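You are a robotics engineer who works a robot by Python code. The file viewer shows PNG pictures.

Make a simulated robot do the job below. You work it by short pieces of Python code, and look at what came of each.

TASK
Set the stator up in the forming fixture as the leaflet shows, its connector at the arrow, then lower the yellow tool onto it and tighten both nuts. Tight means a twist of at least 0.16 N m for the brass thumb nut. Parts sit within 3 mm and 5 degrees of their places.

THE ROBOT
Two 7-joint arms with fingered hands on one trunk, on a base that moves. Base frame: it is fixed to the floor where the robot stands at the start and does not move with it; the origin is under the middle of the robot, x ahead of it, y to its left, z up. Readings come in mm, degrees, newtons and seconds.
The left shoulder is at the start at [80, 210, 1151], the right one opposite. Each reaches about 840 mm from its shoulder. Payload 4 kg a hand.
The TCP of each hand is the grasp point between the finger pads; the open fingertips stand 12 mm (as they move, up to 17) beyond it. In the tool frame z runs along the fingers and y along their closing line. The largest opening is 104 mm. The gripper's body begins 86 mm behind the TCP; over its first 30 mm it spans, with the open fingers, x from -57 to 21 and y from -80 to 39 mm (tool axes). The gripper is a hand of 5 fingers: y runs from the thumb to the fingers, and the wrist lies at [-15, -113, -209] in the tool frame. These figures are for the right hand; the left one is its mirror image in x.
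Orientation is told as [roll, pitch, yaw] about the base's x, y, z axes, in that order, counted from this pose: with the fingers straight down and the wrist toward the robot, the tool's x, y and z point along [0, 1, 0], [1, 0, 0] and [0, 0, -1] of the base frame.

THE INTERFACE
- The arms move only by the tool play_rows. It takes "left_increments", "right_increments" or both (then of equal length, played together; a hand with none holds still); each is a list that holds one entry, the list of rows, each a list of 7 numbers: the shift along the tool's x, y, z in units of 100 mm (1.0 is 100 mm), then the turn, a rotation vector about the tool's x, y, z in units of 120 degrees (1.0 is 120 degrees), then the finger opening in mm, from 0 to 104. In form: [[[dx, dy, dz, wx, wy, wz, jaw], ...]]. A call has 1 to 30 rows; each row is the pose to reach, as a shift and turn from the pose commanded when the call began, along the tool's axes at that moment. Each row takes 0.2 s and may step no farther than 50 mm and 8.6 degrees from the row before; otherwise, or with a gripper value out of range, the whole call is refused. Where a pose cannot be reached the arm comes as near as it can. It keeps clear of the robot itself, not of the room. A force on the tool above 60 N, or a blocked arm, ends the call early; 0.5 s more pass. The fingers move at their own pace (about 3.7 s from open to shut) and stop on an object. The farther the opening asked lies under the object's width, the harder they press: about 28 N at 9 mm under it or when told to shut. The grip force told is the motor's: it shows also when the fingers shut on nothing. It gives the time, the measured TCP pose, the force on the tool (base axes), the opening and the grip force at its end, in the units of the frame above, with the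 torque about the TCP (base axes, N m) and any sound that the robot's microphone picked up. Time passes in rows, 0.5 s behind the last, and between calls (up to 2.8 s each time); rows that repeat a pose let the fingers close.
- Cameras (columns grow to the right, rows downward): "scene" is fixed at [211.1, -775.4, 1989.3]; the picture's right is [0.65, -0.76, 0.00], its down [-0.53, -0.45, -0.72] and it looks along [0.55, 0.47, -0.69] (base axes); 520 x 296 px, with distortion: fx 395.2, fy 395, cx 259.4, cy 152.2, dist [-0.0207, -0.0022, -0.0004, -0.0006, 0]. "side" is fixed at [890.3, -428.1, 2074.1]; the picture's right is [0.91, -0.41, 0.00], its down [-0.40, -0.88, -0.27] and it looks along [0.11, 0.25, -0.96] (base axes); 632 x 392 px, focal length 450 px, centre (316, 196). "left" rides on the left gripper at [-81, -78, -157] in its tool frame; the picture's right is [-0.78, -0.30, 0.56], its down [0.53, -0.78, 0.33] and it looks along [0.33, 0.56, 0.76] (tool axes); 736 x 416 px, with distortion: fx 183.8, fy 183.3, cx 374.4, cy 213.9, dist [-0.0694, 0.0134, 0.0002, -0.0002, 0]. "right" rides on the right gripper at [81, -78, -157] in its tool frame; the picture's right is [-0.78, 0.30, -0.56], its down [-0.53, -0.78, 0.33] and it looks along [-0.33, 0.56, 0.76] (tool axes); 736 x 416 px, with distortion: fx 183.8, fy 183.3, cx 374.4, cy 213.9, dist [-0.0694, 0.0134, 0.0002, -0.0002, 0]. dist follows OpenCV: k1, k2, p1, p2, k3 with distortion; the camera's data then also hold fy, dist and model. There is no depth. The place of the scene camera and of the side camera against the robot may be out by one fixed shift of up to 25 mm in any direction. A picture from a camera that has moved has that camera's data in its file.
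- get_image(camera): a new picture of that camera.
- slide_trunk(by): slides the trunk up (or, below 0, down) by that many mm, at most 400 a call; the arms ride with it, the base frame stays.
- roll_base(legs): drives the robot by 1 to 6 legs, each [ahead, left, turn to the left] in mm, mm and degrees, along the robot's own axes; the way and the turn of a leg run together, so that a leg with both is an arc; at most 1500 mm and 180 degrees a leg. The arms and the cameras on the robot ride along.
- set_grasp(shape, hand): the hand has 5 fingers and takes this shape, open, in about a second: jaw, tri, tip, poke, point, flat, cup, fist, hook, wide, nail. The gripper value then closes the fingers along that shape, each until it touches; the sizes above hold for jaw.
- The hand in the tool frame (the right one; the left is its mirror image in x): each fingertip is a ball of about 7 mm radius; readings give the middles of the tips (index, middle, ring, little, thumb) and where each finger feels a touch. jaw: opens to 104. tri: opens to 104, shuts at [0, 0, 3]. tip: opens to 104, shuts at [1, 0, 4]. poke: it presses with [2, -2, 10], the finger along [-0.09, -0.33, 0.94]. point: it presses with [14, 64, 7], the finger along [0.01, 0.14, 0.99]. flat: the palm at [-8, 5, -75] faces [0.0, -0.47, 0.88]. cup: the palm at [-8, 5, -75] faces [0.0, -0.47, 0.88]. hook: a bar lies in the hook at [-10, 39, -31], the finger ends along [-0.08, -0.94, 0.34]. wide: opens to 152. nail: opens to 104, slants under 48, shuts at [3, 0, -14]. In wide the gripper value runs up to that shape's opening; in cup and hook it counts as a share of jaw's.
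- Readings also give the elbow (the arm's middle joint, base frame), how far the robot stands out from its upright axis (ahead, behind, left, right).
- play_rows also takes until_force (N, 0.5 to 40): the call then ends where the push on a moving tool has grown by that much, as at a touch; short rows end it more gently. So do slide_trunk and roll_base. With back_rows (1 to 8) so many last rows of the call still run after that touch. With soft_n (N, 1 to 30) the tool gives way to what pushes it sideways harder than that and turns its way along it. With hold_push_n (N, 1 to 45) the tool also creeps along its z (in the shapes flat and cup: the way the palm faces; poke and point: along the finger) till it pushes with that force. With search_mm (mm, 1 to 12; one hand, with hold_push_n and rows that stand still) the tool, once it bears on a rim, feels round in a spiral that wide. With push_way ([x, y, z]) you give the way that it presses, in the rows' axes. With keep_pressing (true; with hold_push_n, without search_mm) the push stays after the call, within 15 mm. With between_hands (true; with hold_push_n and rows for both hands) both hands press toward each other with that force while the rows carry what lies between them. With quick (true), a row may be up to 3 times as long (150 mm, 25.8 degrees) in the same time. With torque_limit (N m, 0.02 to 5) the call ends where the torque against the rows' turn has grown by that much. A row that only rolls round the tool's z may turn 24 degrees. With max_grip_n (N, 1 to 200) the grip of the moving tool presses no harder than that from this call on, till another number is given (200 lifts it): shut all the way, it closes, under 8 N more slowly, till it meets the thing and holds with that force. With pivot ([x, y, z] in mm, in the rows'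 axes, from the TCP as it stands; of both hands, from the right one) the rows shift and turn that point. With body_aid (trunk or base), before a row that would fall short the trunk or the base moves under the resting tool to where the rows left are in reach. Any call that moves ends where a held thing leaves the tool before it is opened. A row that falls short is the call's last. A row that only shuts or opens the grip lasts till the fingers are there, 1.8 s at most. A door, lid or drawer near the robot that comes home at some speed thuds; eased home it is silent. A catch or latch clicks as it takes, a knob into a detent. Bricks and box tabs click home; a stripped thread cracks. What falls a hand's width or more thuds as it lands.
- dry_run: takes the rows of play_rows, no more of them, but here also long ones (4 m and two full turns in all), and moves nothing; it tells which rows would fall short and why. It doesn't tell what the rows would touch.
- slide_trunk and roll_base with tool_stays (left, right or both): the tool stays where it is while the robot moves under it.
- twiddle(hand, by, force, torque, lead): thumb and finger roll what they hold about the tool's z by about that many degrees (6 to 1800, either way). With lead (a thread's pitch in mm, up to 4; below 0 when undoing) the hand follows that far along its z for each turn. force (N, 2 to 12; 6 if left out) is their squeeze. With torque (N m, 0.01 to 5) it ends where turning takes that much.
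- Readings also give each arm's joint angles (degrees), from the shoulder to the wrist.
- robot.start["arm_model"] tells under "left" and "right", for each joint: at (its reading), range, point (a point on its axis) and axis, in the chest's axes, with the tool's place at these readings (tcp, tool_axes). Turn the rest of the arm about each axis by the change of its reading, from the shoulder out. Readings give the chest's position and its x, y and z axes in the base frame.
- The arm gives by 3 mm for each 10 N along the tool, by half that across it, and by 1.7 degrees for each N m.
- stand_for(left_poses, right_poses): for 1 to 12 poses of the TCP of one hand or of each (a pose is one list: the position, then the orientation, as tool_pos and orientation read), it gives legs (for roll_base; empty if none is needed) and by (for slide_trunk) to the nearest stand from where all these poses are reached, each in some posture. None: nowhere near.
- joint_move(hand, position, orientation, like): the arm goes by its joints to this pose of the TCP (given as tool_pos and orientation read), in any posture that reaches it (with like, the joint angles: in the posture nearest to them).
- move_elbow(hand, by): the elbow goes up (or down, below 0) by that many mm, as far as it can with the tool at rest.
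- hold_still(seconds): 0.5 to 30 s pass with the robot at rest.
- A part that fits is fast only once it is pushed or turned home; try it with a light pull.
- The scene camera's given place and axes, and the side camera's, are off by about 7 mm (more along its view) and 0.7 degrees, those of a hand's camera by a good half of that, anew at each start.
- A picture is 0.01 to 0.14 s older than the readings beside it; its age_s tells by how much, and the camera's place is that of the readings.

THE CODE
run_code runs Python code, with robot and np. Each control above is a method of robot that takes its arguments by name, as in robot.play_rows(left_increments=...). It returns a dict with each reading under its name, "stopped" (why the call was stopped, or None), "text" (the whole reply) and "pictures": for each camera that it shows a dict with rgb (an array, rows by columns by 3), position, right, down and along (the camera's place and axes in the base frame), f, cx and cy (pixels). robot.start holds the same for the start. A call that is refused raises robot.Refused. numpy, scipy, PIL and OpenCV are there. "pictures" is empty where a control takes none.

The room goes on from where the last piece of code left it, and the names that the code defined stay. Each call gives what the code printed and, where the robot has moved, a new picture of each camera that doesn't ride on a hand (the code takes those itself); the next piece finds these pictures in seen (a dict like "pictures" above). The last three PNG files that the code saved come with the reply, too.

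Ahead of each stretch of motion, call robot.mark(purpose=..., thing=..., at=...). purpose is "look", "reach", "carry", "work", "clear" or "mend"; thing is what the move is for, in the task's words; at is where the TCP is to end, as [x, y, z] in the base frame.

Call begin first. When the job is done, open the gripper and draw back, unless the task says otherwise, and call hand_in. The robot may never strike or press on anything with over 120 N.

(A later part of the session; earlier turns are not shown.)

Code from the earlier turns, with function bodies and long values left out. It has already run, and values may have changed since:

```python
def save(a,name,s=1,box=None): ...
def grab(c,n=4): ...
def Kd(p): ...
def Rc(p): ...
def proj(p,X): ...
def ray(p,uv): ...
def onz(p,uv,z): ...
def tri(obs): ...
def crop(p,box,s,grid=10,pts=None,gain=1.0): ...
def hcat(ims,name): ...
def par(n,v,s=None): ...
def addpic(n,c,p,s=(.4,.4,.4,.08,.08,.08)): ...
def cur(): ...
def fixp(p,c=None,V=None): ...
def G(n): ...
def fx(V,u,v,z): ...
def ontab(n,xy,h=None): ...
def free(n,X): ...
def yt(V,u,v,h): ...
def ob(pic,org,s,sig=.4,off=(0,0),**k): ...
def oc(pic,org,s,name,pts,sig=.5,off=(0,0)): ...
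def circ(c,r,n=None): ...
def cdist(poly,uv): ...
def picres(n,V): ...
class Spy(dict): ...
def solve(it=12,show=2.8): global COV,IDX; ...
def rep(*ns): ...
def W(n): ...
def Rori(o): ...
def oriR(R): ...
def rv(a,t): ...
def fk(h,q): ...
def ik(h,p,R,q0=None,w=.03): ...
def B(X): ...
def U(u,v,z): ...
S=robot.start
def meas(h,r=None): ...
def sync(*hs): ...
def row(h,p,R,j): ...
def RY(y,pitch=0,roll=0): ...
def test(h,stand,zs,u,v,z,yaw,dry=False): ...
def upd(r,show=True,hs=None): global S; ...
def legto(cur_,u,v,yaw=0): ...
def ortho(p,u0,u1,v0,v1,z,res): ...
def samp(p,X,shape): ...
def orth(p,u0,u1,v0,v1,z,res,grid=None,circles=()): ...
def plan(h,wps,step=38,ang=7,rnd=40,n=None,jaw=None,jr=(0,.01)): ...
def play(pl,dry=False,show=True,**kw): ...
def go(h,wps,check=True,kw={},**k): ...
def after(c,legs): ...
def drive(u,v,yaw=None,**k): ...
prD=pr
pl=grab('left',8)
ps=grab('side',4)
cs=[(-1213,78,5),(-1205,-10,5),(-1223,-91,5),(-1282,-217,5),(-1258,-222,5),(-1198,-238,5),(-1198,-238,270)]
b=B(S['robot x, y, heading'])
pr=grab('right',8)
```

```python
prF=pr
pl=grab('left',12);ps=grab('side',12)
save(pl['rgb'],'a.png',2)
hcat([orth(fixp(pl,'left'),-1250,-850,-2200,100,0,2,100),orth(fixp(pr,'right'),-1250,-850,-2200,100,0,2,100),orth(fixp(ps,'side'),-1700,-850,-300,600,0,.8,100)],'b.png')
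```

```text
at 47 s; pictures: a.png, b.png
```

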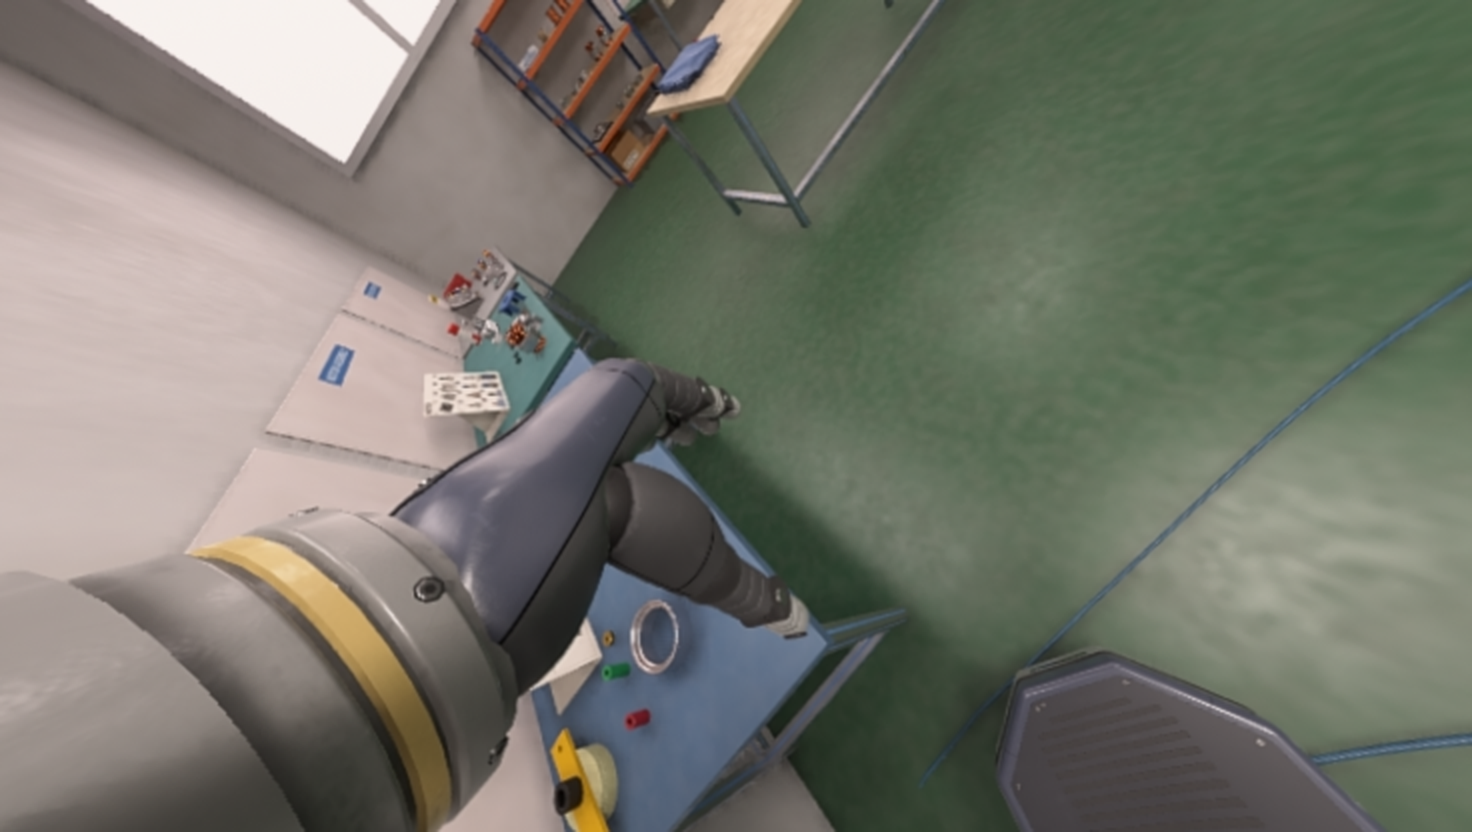

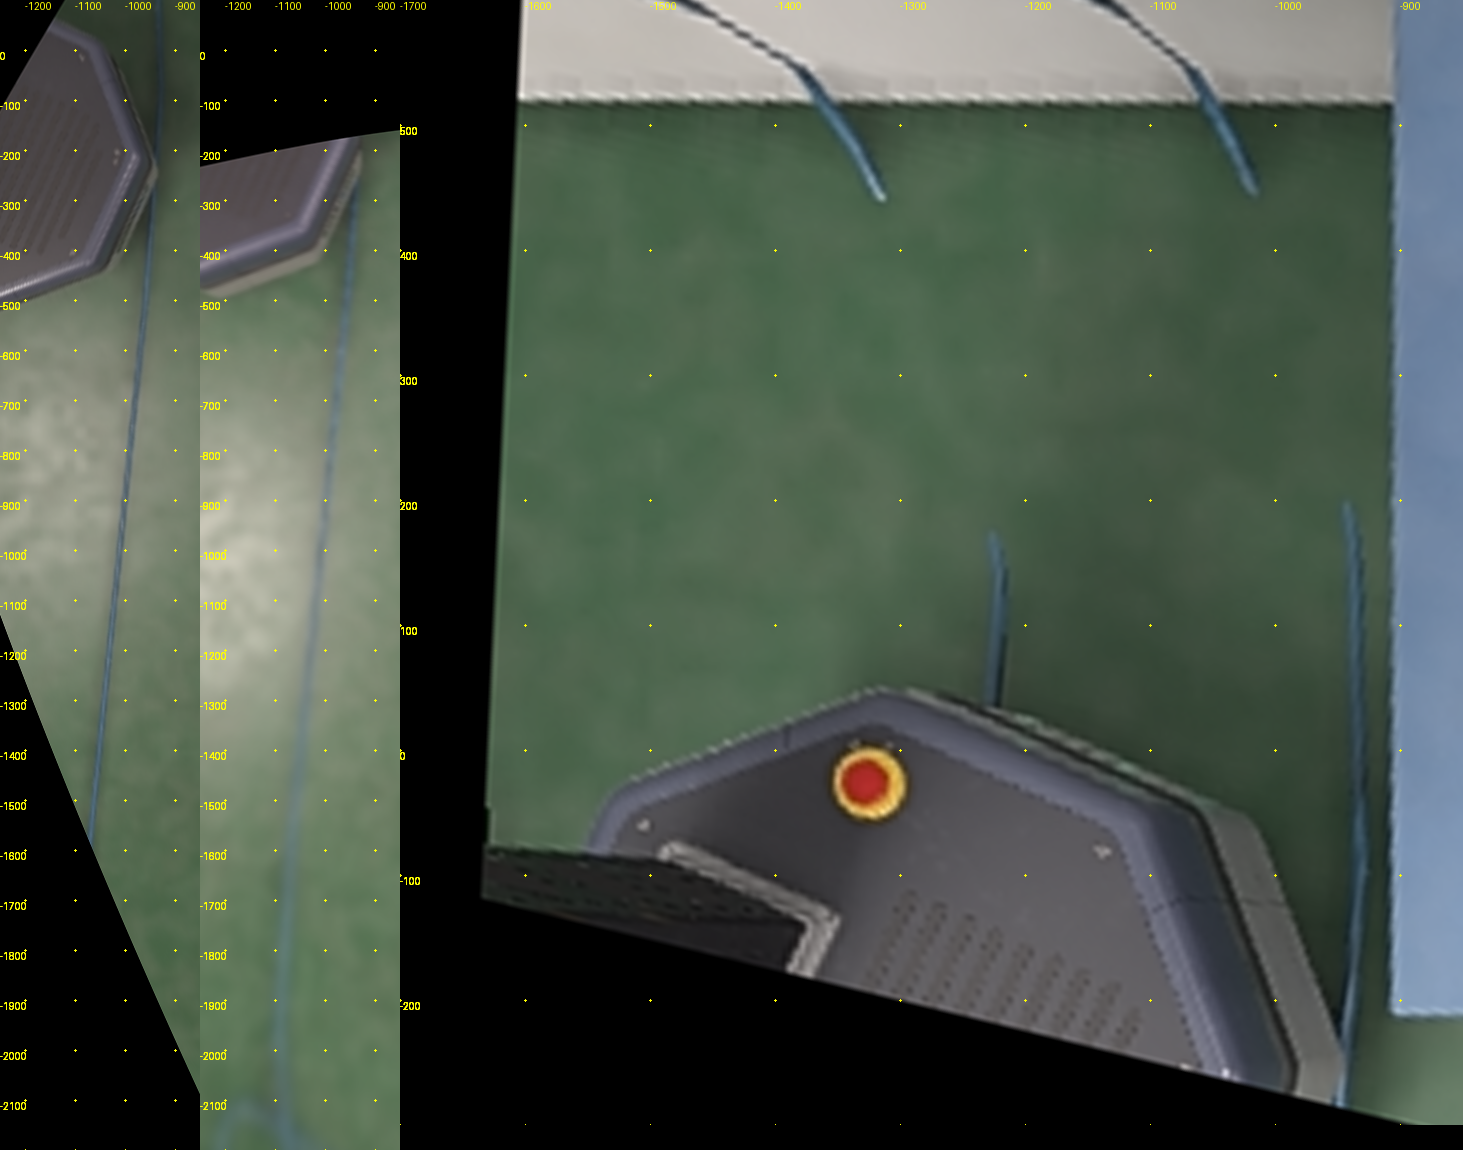

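```python
hcat([orth(fixp(prF,'right'),-5000,2500,-8000,600,0,8,500),orth(fixp(prD,'right'),-5000,2500,-8000,600,0,8,500)],'a.png')
hcat([crop(prF,(340,0,620,260),5.5,20)],'b.png')
```

```text
at 47 s; pictures: a.png, b.png
```

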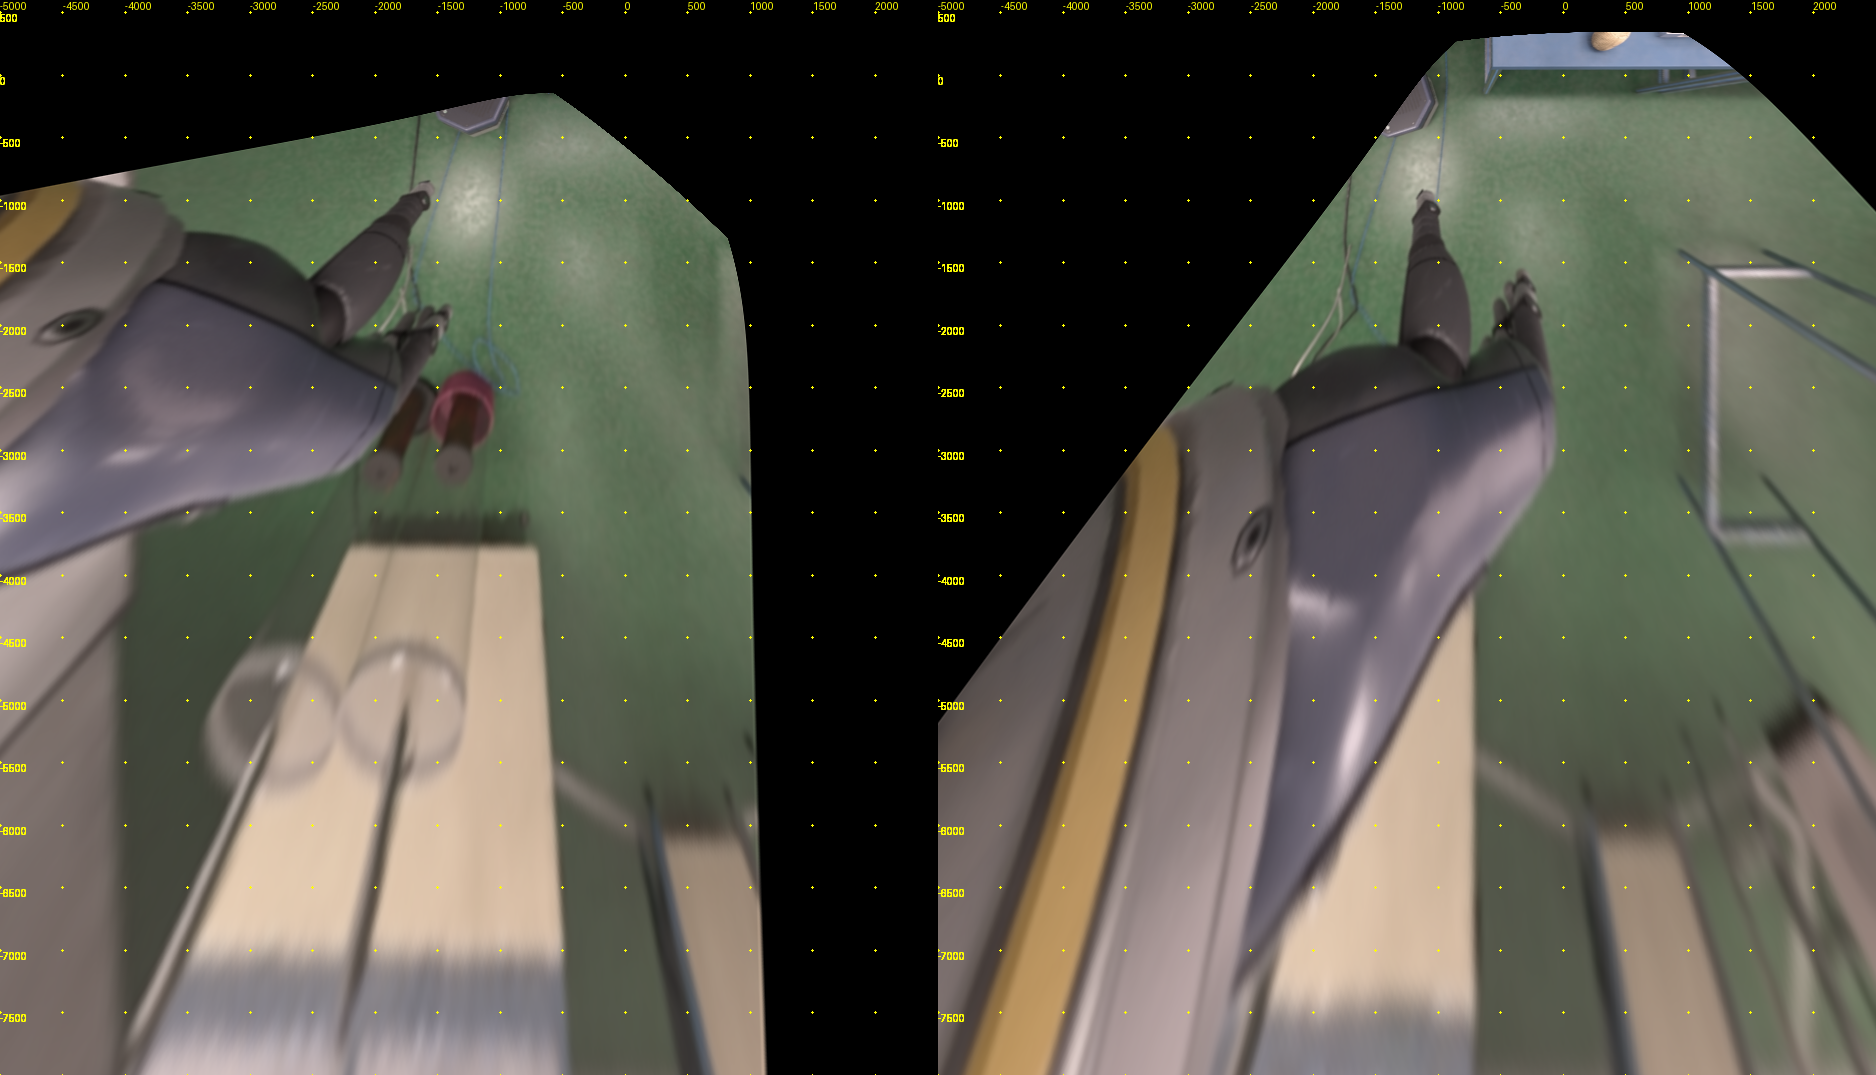

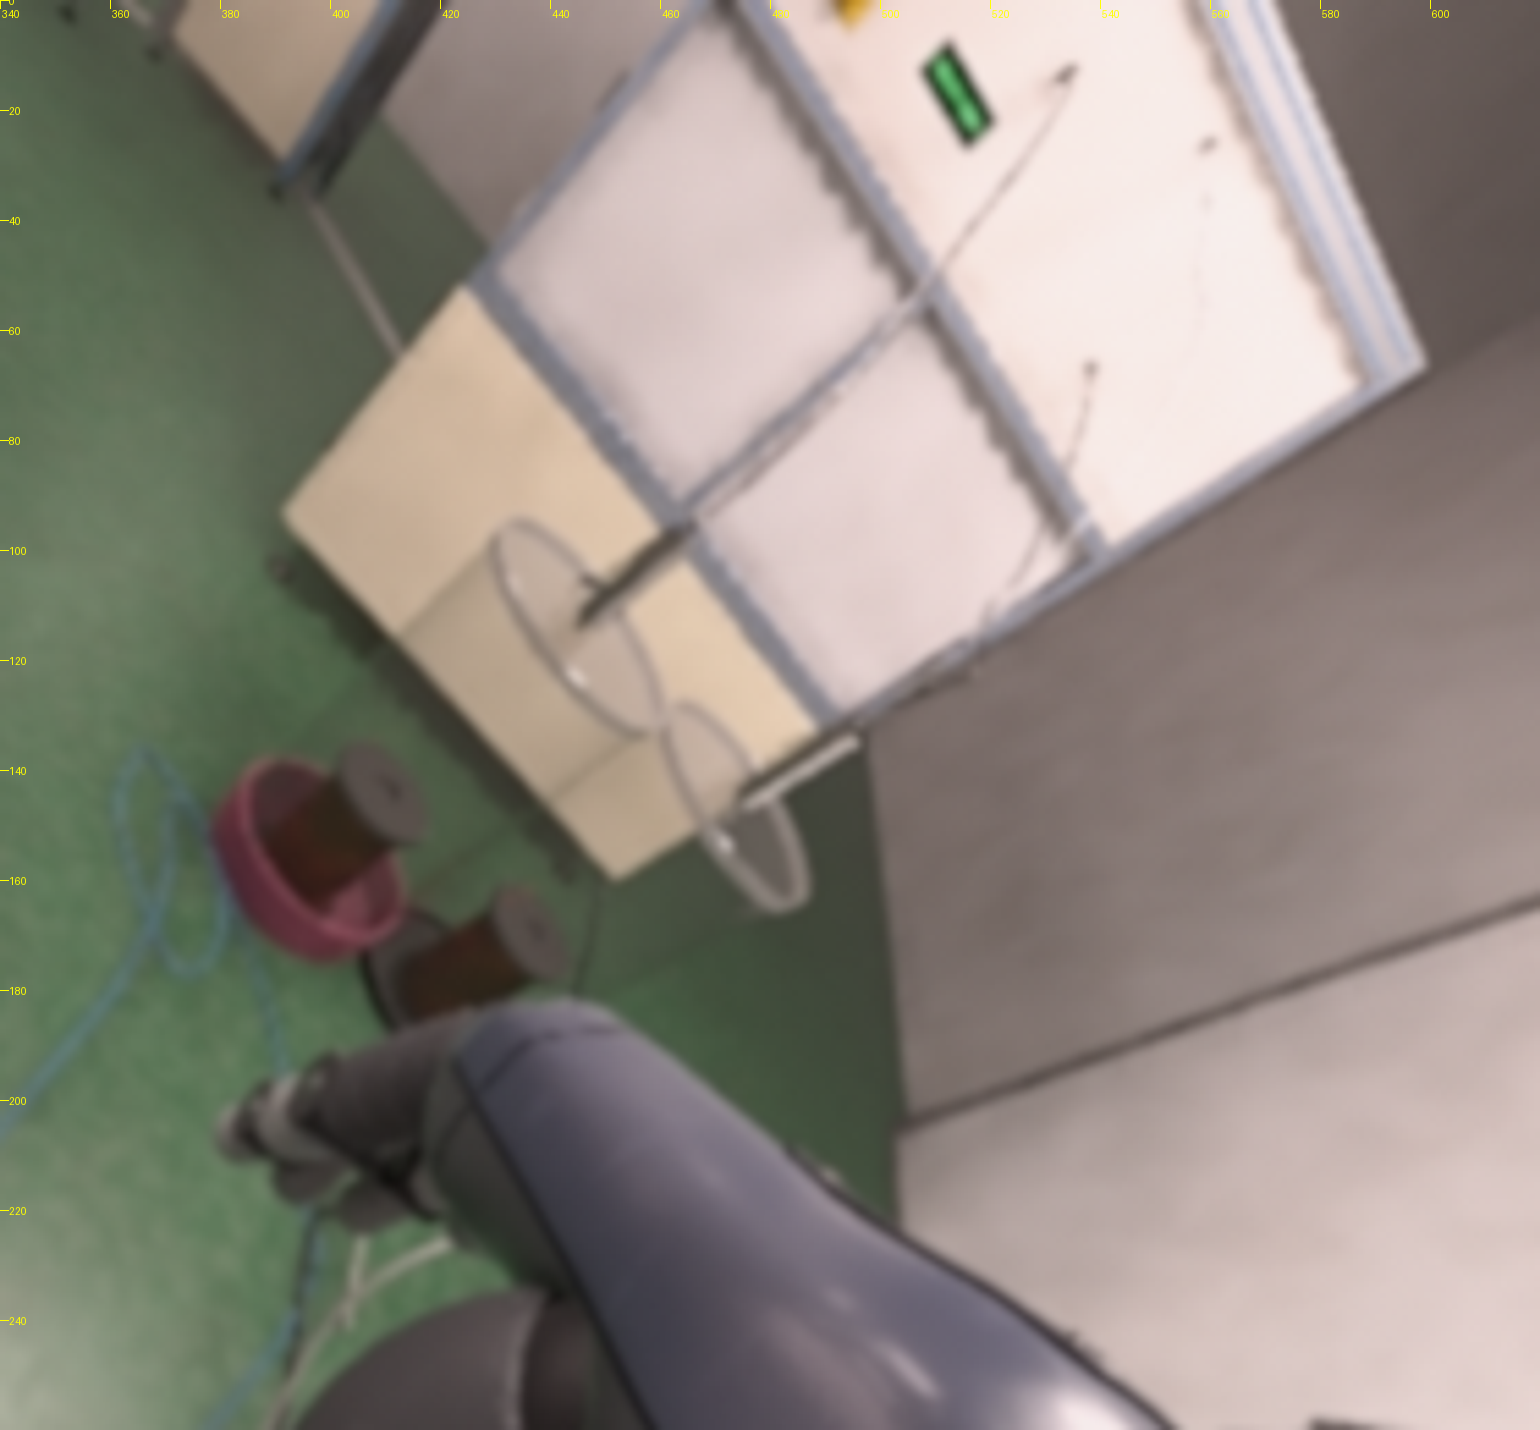

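```python
robot.mark(purpose='mend',thing='way round the floor hoses to the bench front',at=[770,-187,825])
r=drive(-1200,120)
if not r['stopped']: r=drive(-1090,185,-135)
if not r['stopped']: r=drive(-900,185,-135)
```

```text
leg [-151.2  328.4   -0. ] t 49.9 None at [-1195.6   128.6   -34.8] [27.4, 43.1, 1329.6]
leg [ 55.4 106.9 -21. ] t 52.0 None at [-1088.5   180.9   -56.4] [140.1, 74.1, 1329.3]
leg [129.6 136.9   0.6] t 58.1 stopped in leg 1: the robot was blocked (the scanner: something stands in the base's way); the commanded pose is now the measured one at [-974.1  188.   -56. ] [257.2, 57.2, 1329.5]
at 58 s; pictures: scene, side
```

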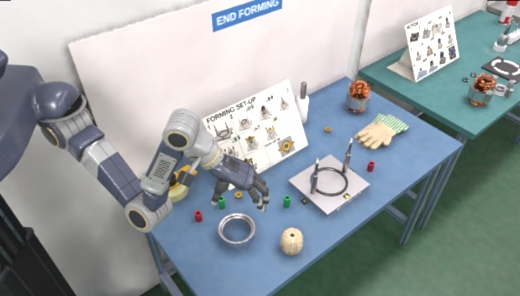

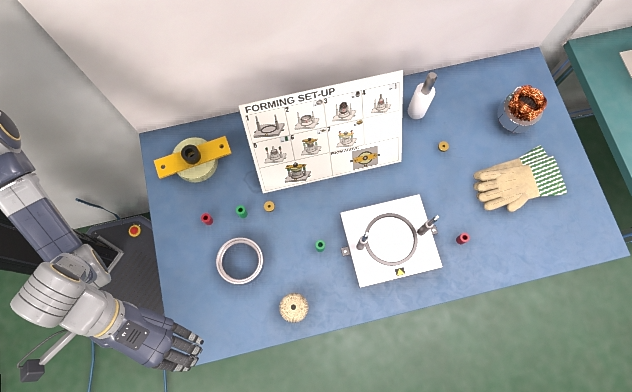

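```python
prG=grab('right',8);plG=grab('left',8)
save(plG['rgb'],'a.png',2.5);save(prG['rgb'],'b.png',2.5)
hcat([crop(prD,(320,0,620,220),6,20)],'c.png')
q=fixp(prF,'right')
for uv in[(410,22),(428,45),(497,135),(503,205),(396,36),(413,65),(390,34),(398,35),(367,9),(352,2),(390,103),(443,159),(449,162),(445,180)]: print(uv,B(onz(q,uv,0)))
```

```text
(410, 22) [  396.7 -8057.3     0. ]
(428, 45) [ -407.2 -7957.1     0. ]
(497, 135) [-4011.1 -7782.5     0. ]
(503, 205) [-3972.2 -4238.5     0. ]
(396, 36) [  129.8 -6047.3     0. ]
(413, 65) [ -580.1 -5577.7     0. ]
(390, 34) [  210.2 -5807.6     0. ]
(398, 35) [  137.9 -6221.5     0. ]
(367, 9) [  846.2 -5762.9     0. ]
(352, 2) [ 1006.8 -5349.7     0. ]
(390, 103) [ -789.  -3543.5     0. ]
(443, 159) [-2004.6 -3552.9     0. ]
(449, 162) [-2146.4 -3642.7     0. ]
(445, 180) [-2146.9 -3130.1     0. ]
at 58 s; pictures: a.png, b.png, c.png
```

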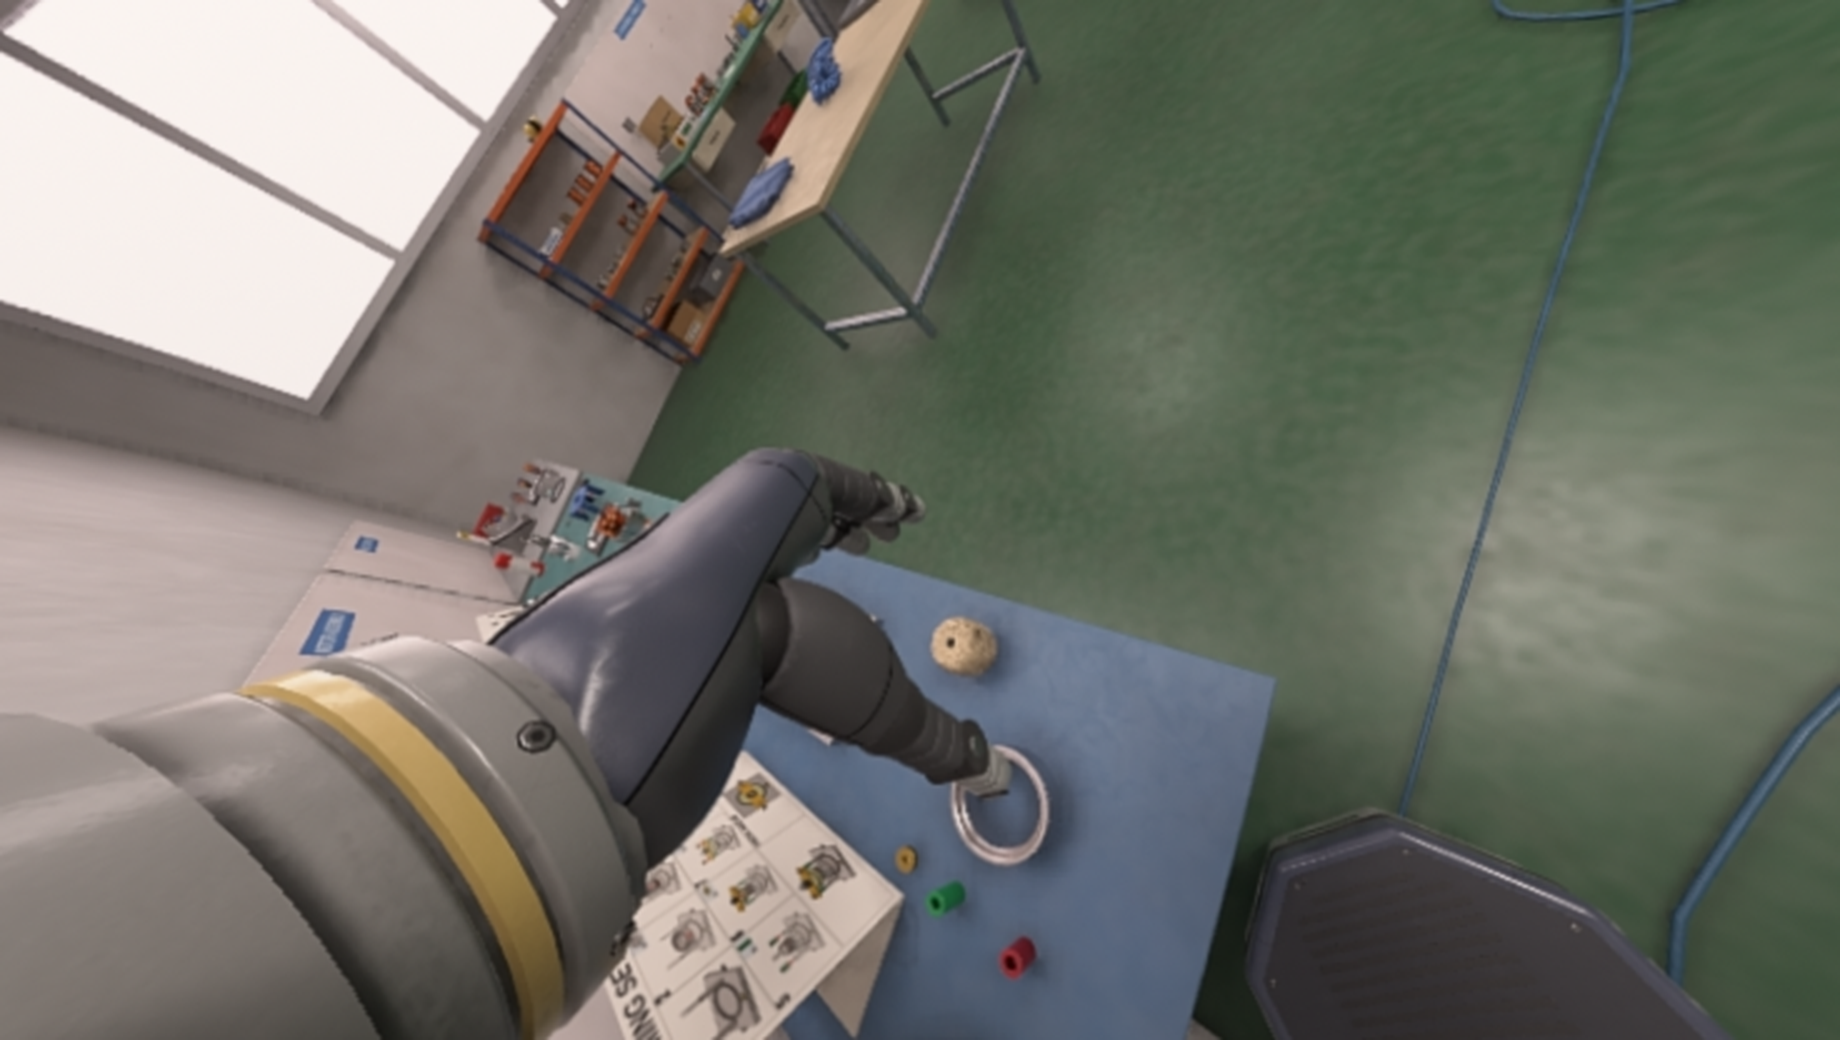

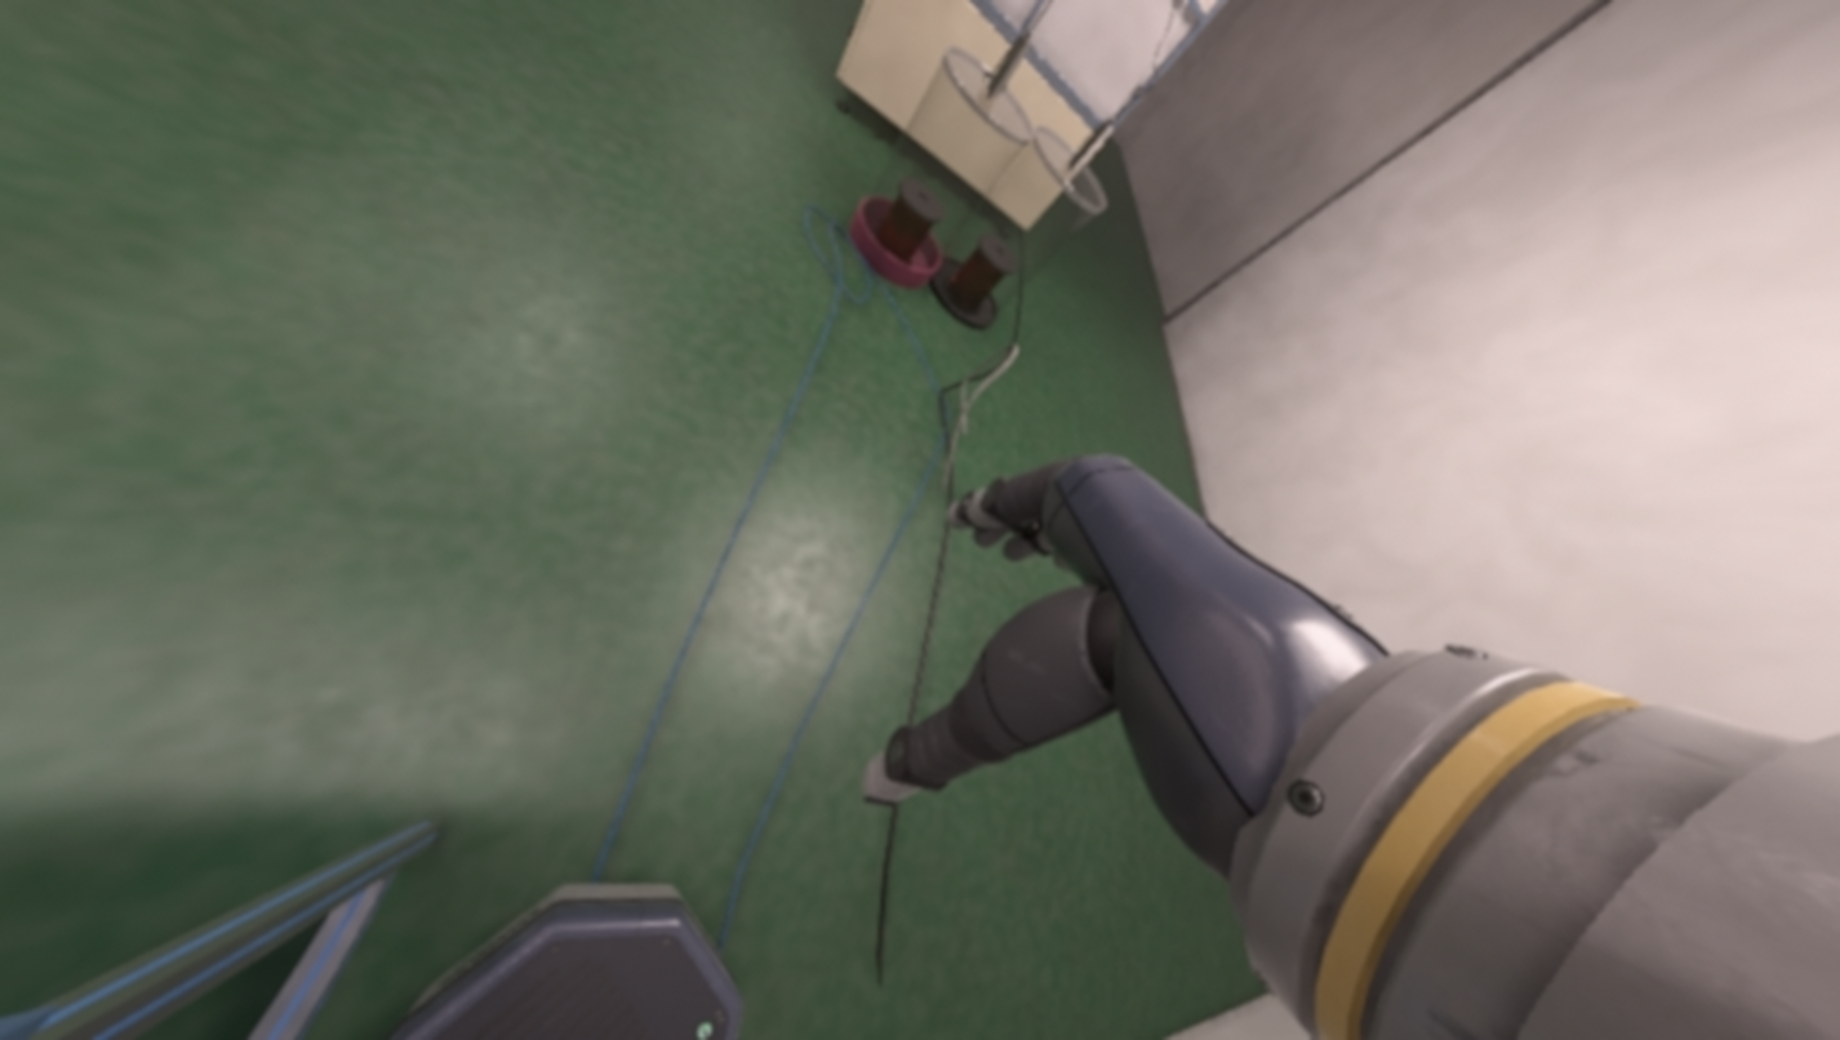

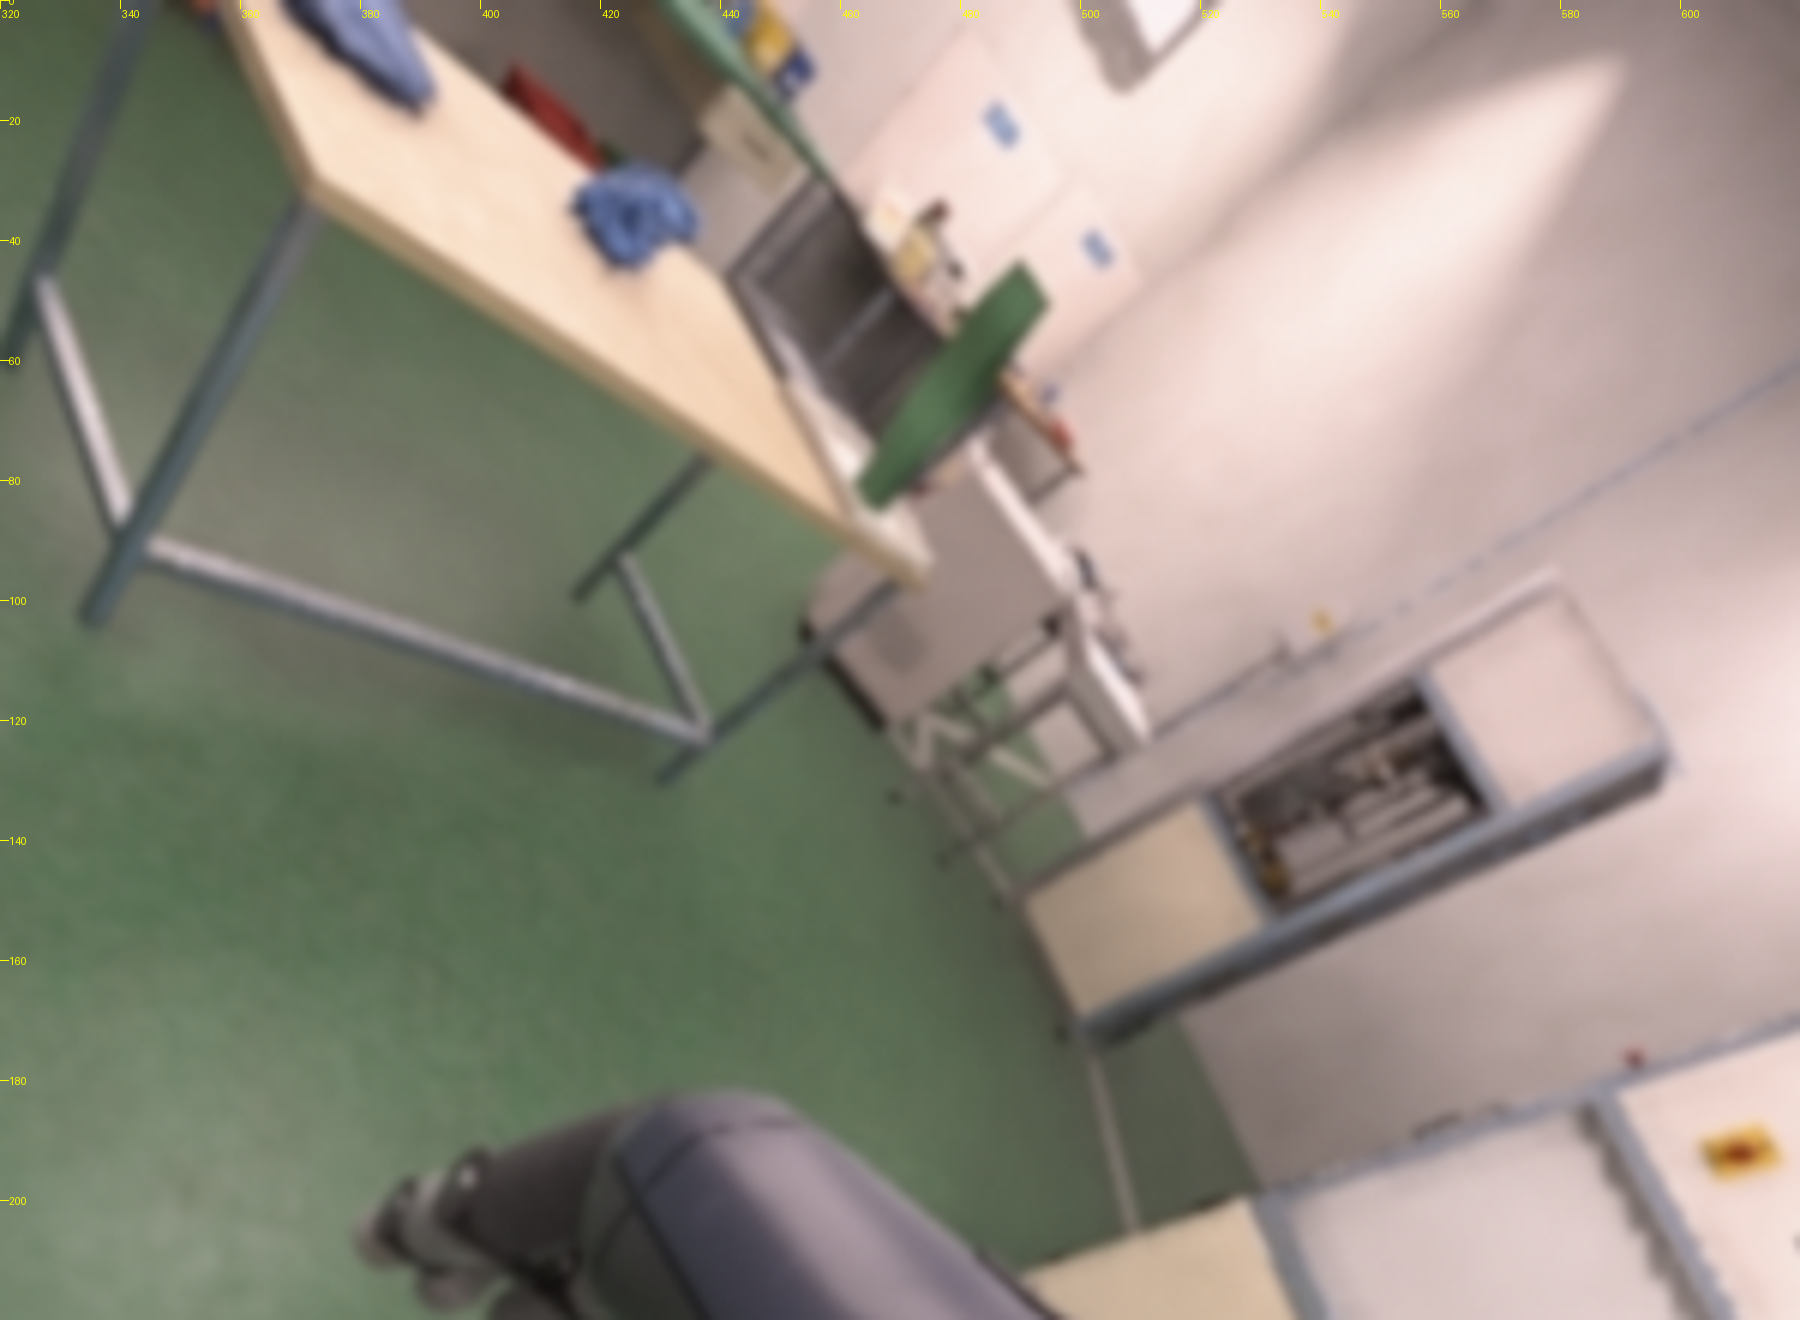

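```python
q=fixp(prG,'right')
for uv in[(880,985),(881,940),(886,880),(893,810),(915,715),(735,890),(725,940),(1165,1039),(1265,995)]: print(uv,B(onz(q,np.array(uv)/2.5,3)))
hcat([orth(q,-3200,-500,-3800,600,0,4,200),orth(q,-2000,-800,-700,600,0,1.3,100)],'a.png')
print(S['text'])
```

```text
(880, 985) [-1644.3   189.2     3. ]
(881, 940) [-1632.9    89.7     3. ]
(886, 880) [-1628.4   -50.      3. ]
(893, 810) [-1626.6  -226.4     3. ]
(915, 715) [-1669.4  -499.6     3. ]
(735, 890) [-1220.6   -38.5     3. ]
(725, 940) [-1221.5    60.3     3. ]
(1165, 1039) [-2878.4   516.1     3. ]
(1265, 995) [-3684.7   513.9     3. ]
time_s: 58.1
left_tool_pos: [626.3, -343.7, 1232.8]
left_orientation: [0.1, 0.2, -56.0]
left_ft_force: [-1.3, 0.3, -0.2]
left_torque: [0.04, -0.01, -0.03]
left_opening: 103.7
left_finger_force: 0.1
left_shape: jaw
left_fingertips: [[-6.6, 58.7, 3.4], [11.6, 59.9, 4.1], [27.8, 59.9, -0.2], [43.5, 57.1, -19.4], [-0.3, -59.1, 2.2]]
left_joint angles: [-27.1, 61.4, 11.9, 93.8, -23.5, -115.7, 0.2]
left_elbow: [504.1, -141.8, 1170.7]
right_tool_pos: [152.4, -529.7, 1183.4]
right_orientation: [-0.2, 0.1, -116.1]
right_ft_force: [0.5, 0.3, -0.3]
right_torque: [0.0, 0.0, -0.02]
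right_opening: 103.6
right_finger_force: 0.1
right_shape: jaw
right_fingertips: [[6.5, 57.7, 3.0], [-10.9, 58.7, 4.3], [-28.3, 59.1, 0.4], [-42.8, 56.8, -19.4], [-0.1, -59.2, 1.5]]
right_joint angles: [70.9, 75.3, -63.8, 110.7, 42.3, -116.0, 74.8]
right_elbow: [-62.1, -340.6, 1248.5]
trunk travel left (down, up): [-705.0, 135.0]
robot x, y, heading: [255.6, 63.0, -56.0]
stands out: [618.0, 270.0, 295.0, 564.0]
chest position: [257.2, 57.2, 1329.5]
chest axes: [[0.559, -0.8291, -0.0025], [0.8292, 0.559, 0.0014], [0.0003, -0.0029, 1.0]]
stops so far: 13
stopped in leg 1: the robot was blocked (the scanner: something stands in the base's way); the commanded pose is now the measured one
at 58 s; pictures: a.png
```

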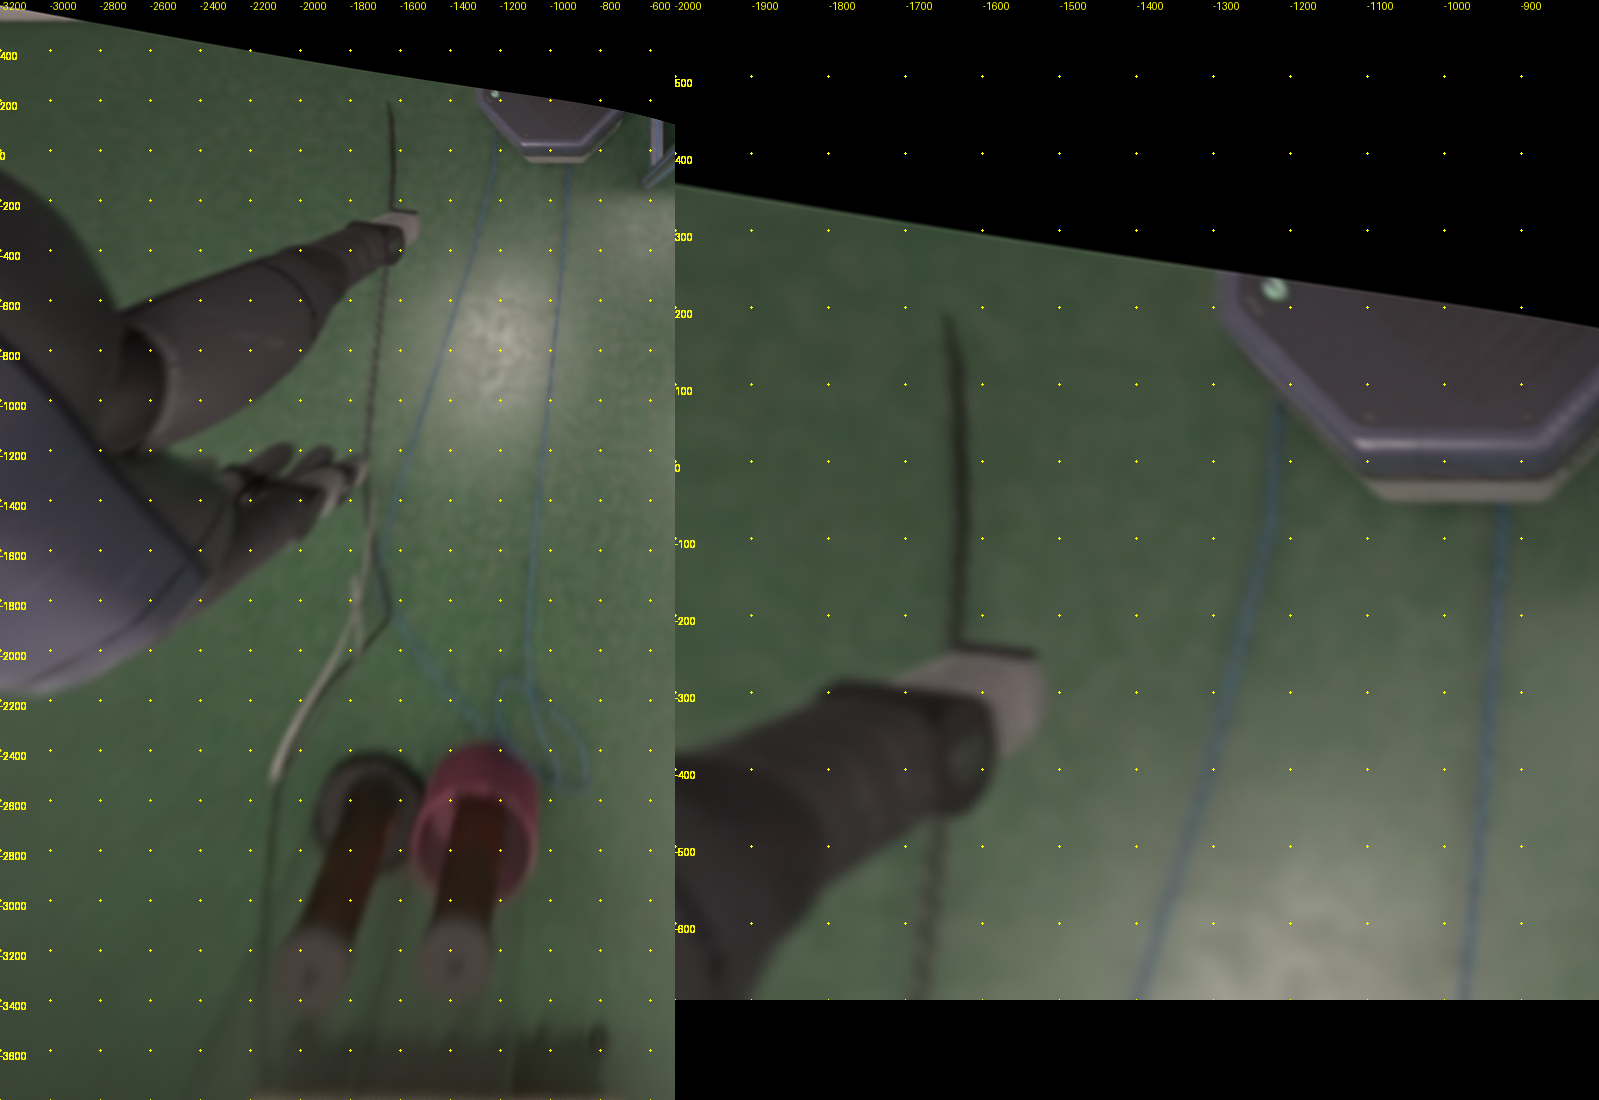

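```python
def RB(x,y,z):
    c=S['robot x, y, heading'];a=np.radians(c[2]);return np.array([c[0]+x*np.cos(a)-y*np.sin(a),c[1]+x*np.sin(a)+y*np.cos(a),z])
def inR(X):
    c=S['robot x, y, heading'];a=np.radians(c[2]);d=np.array(X[:2])-c[:2];return np.array([d[0]*np.cos(a)+d[1]*np.sin(a),-d[0]*np.sin(a)+d[1]*np.cos(a),X[2]])
hd=S['robot x, y, heading'][2]
go('left',[(RB(400,-130,1100),Rori([0,0,hd-55]))])
print(inR(S['left_elbow']),fk('left',S['left_joint angles'])[2],S['stands out'])
```

```text
dry 10 every row is in reach
t 61.1 stopped: None base [255.6, 63.0, -56.0] chest [256.8, 58.2, 1328.8]
  left B [-784.6 -188.5 1102.5] ori [   0.3   -0.1 -190. ] F [-0.3, -0.3, 0.3] T [0.01, 0.0, 0.01] open 103.7 grip 0.0 q [-47.6, 37.1, 7.2, 100.2, 4.2, -100.8, -12.4]
   left joints allow a turn about the tool's z of [170.0, -170.0]
   stops so far 13
[ 193.2   87.3 1077.8] [[  76.7  211.4   70.1]
 [  76.9  211.3    0.1]
 [ 113.7  171.2  -71.5]
 [ 187.    87.4 -250.7]
 [ 228.8   58.5 -166.9]
 [ 339.5  -25.7  -17.5]
 [ 364.1  -60.2  -73.1]] [477.0, 270.0, 299.0, 564.0]
at 61 s; pictures: scene, side
```

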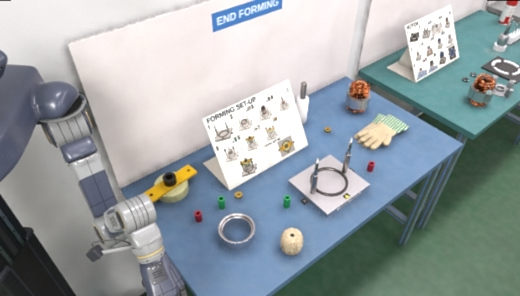

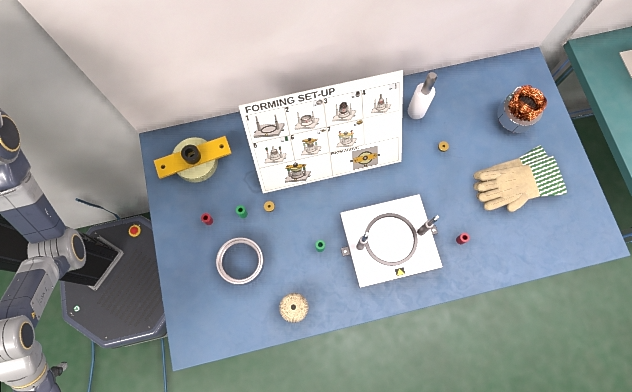

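```python
def route(pts):
    for u,v,psi in pts:
        r=drive(u,v,psi-90)
        if r['stopped']: return False
    return True
route([(-1160,183,-45),(-1225,160,0),(-1295,180,47),(-1465,183,47),(-1425,160,0),(-1390,185,-47)])
pr=grab('right',3);save(pr['rgb'],'a.png',2)
```

```text
leg [-127.7 -135.3    0.2] t 67.0 stopped in leg 1: the robot was blocked (the scanner: something stands in the base's way); the commanded pose is now the measured one at [-1115.7   184.6   -55.8] [113.3, 83.0, 1329.3]
at 67 s; pictures: scene, side, a.png
```

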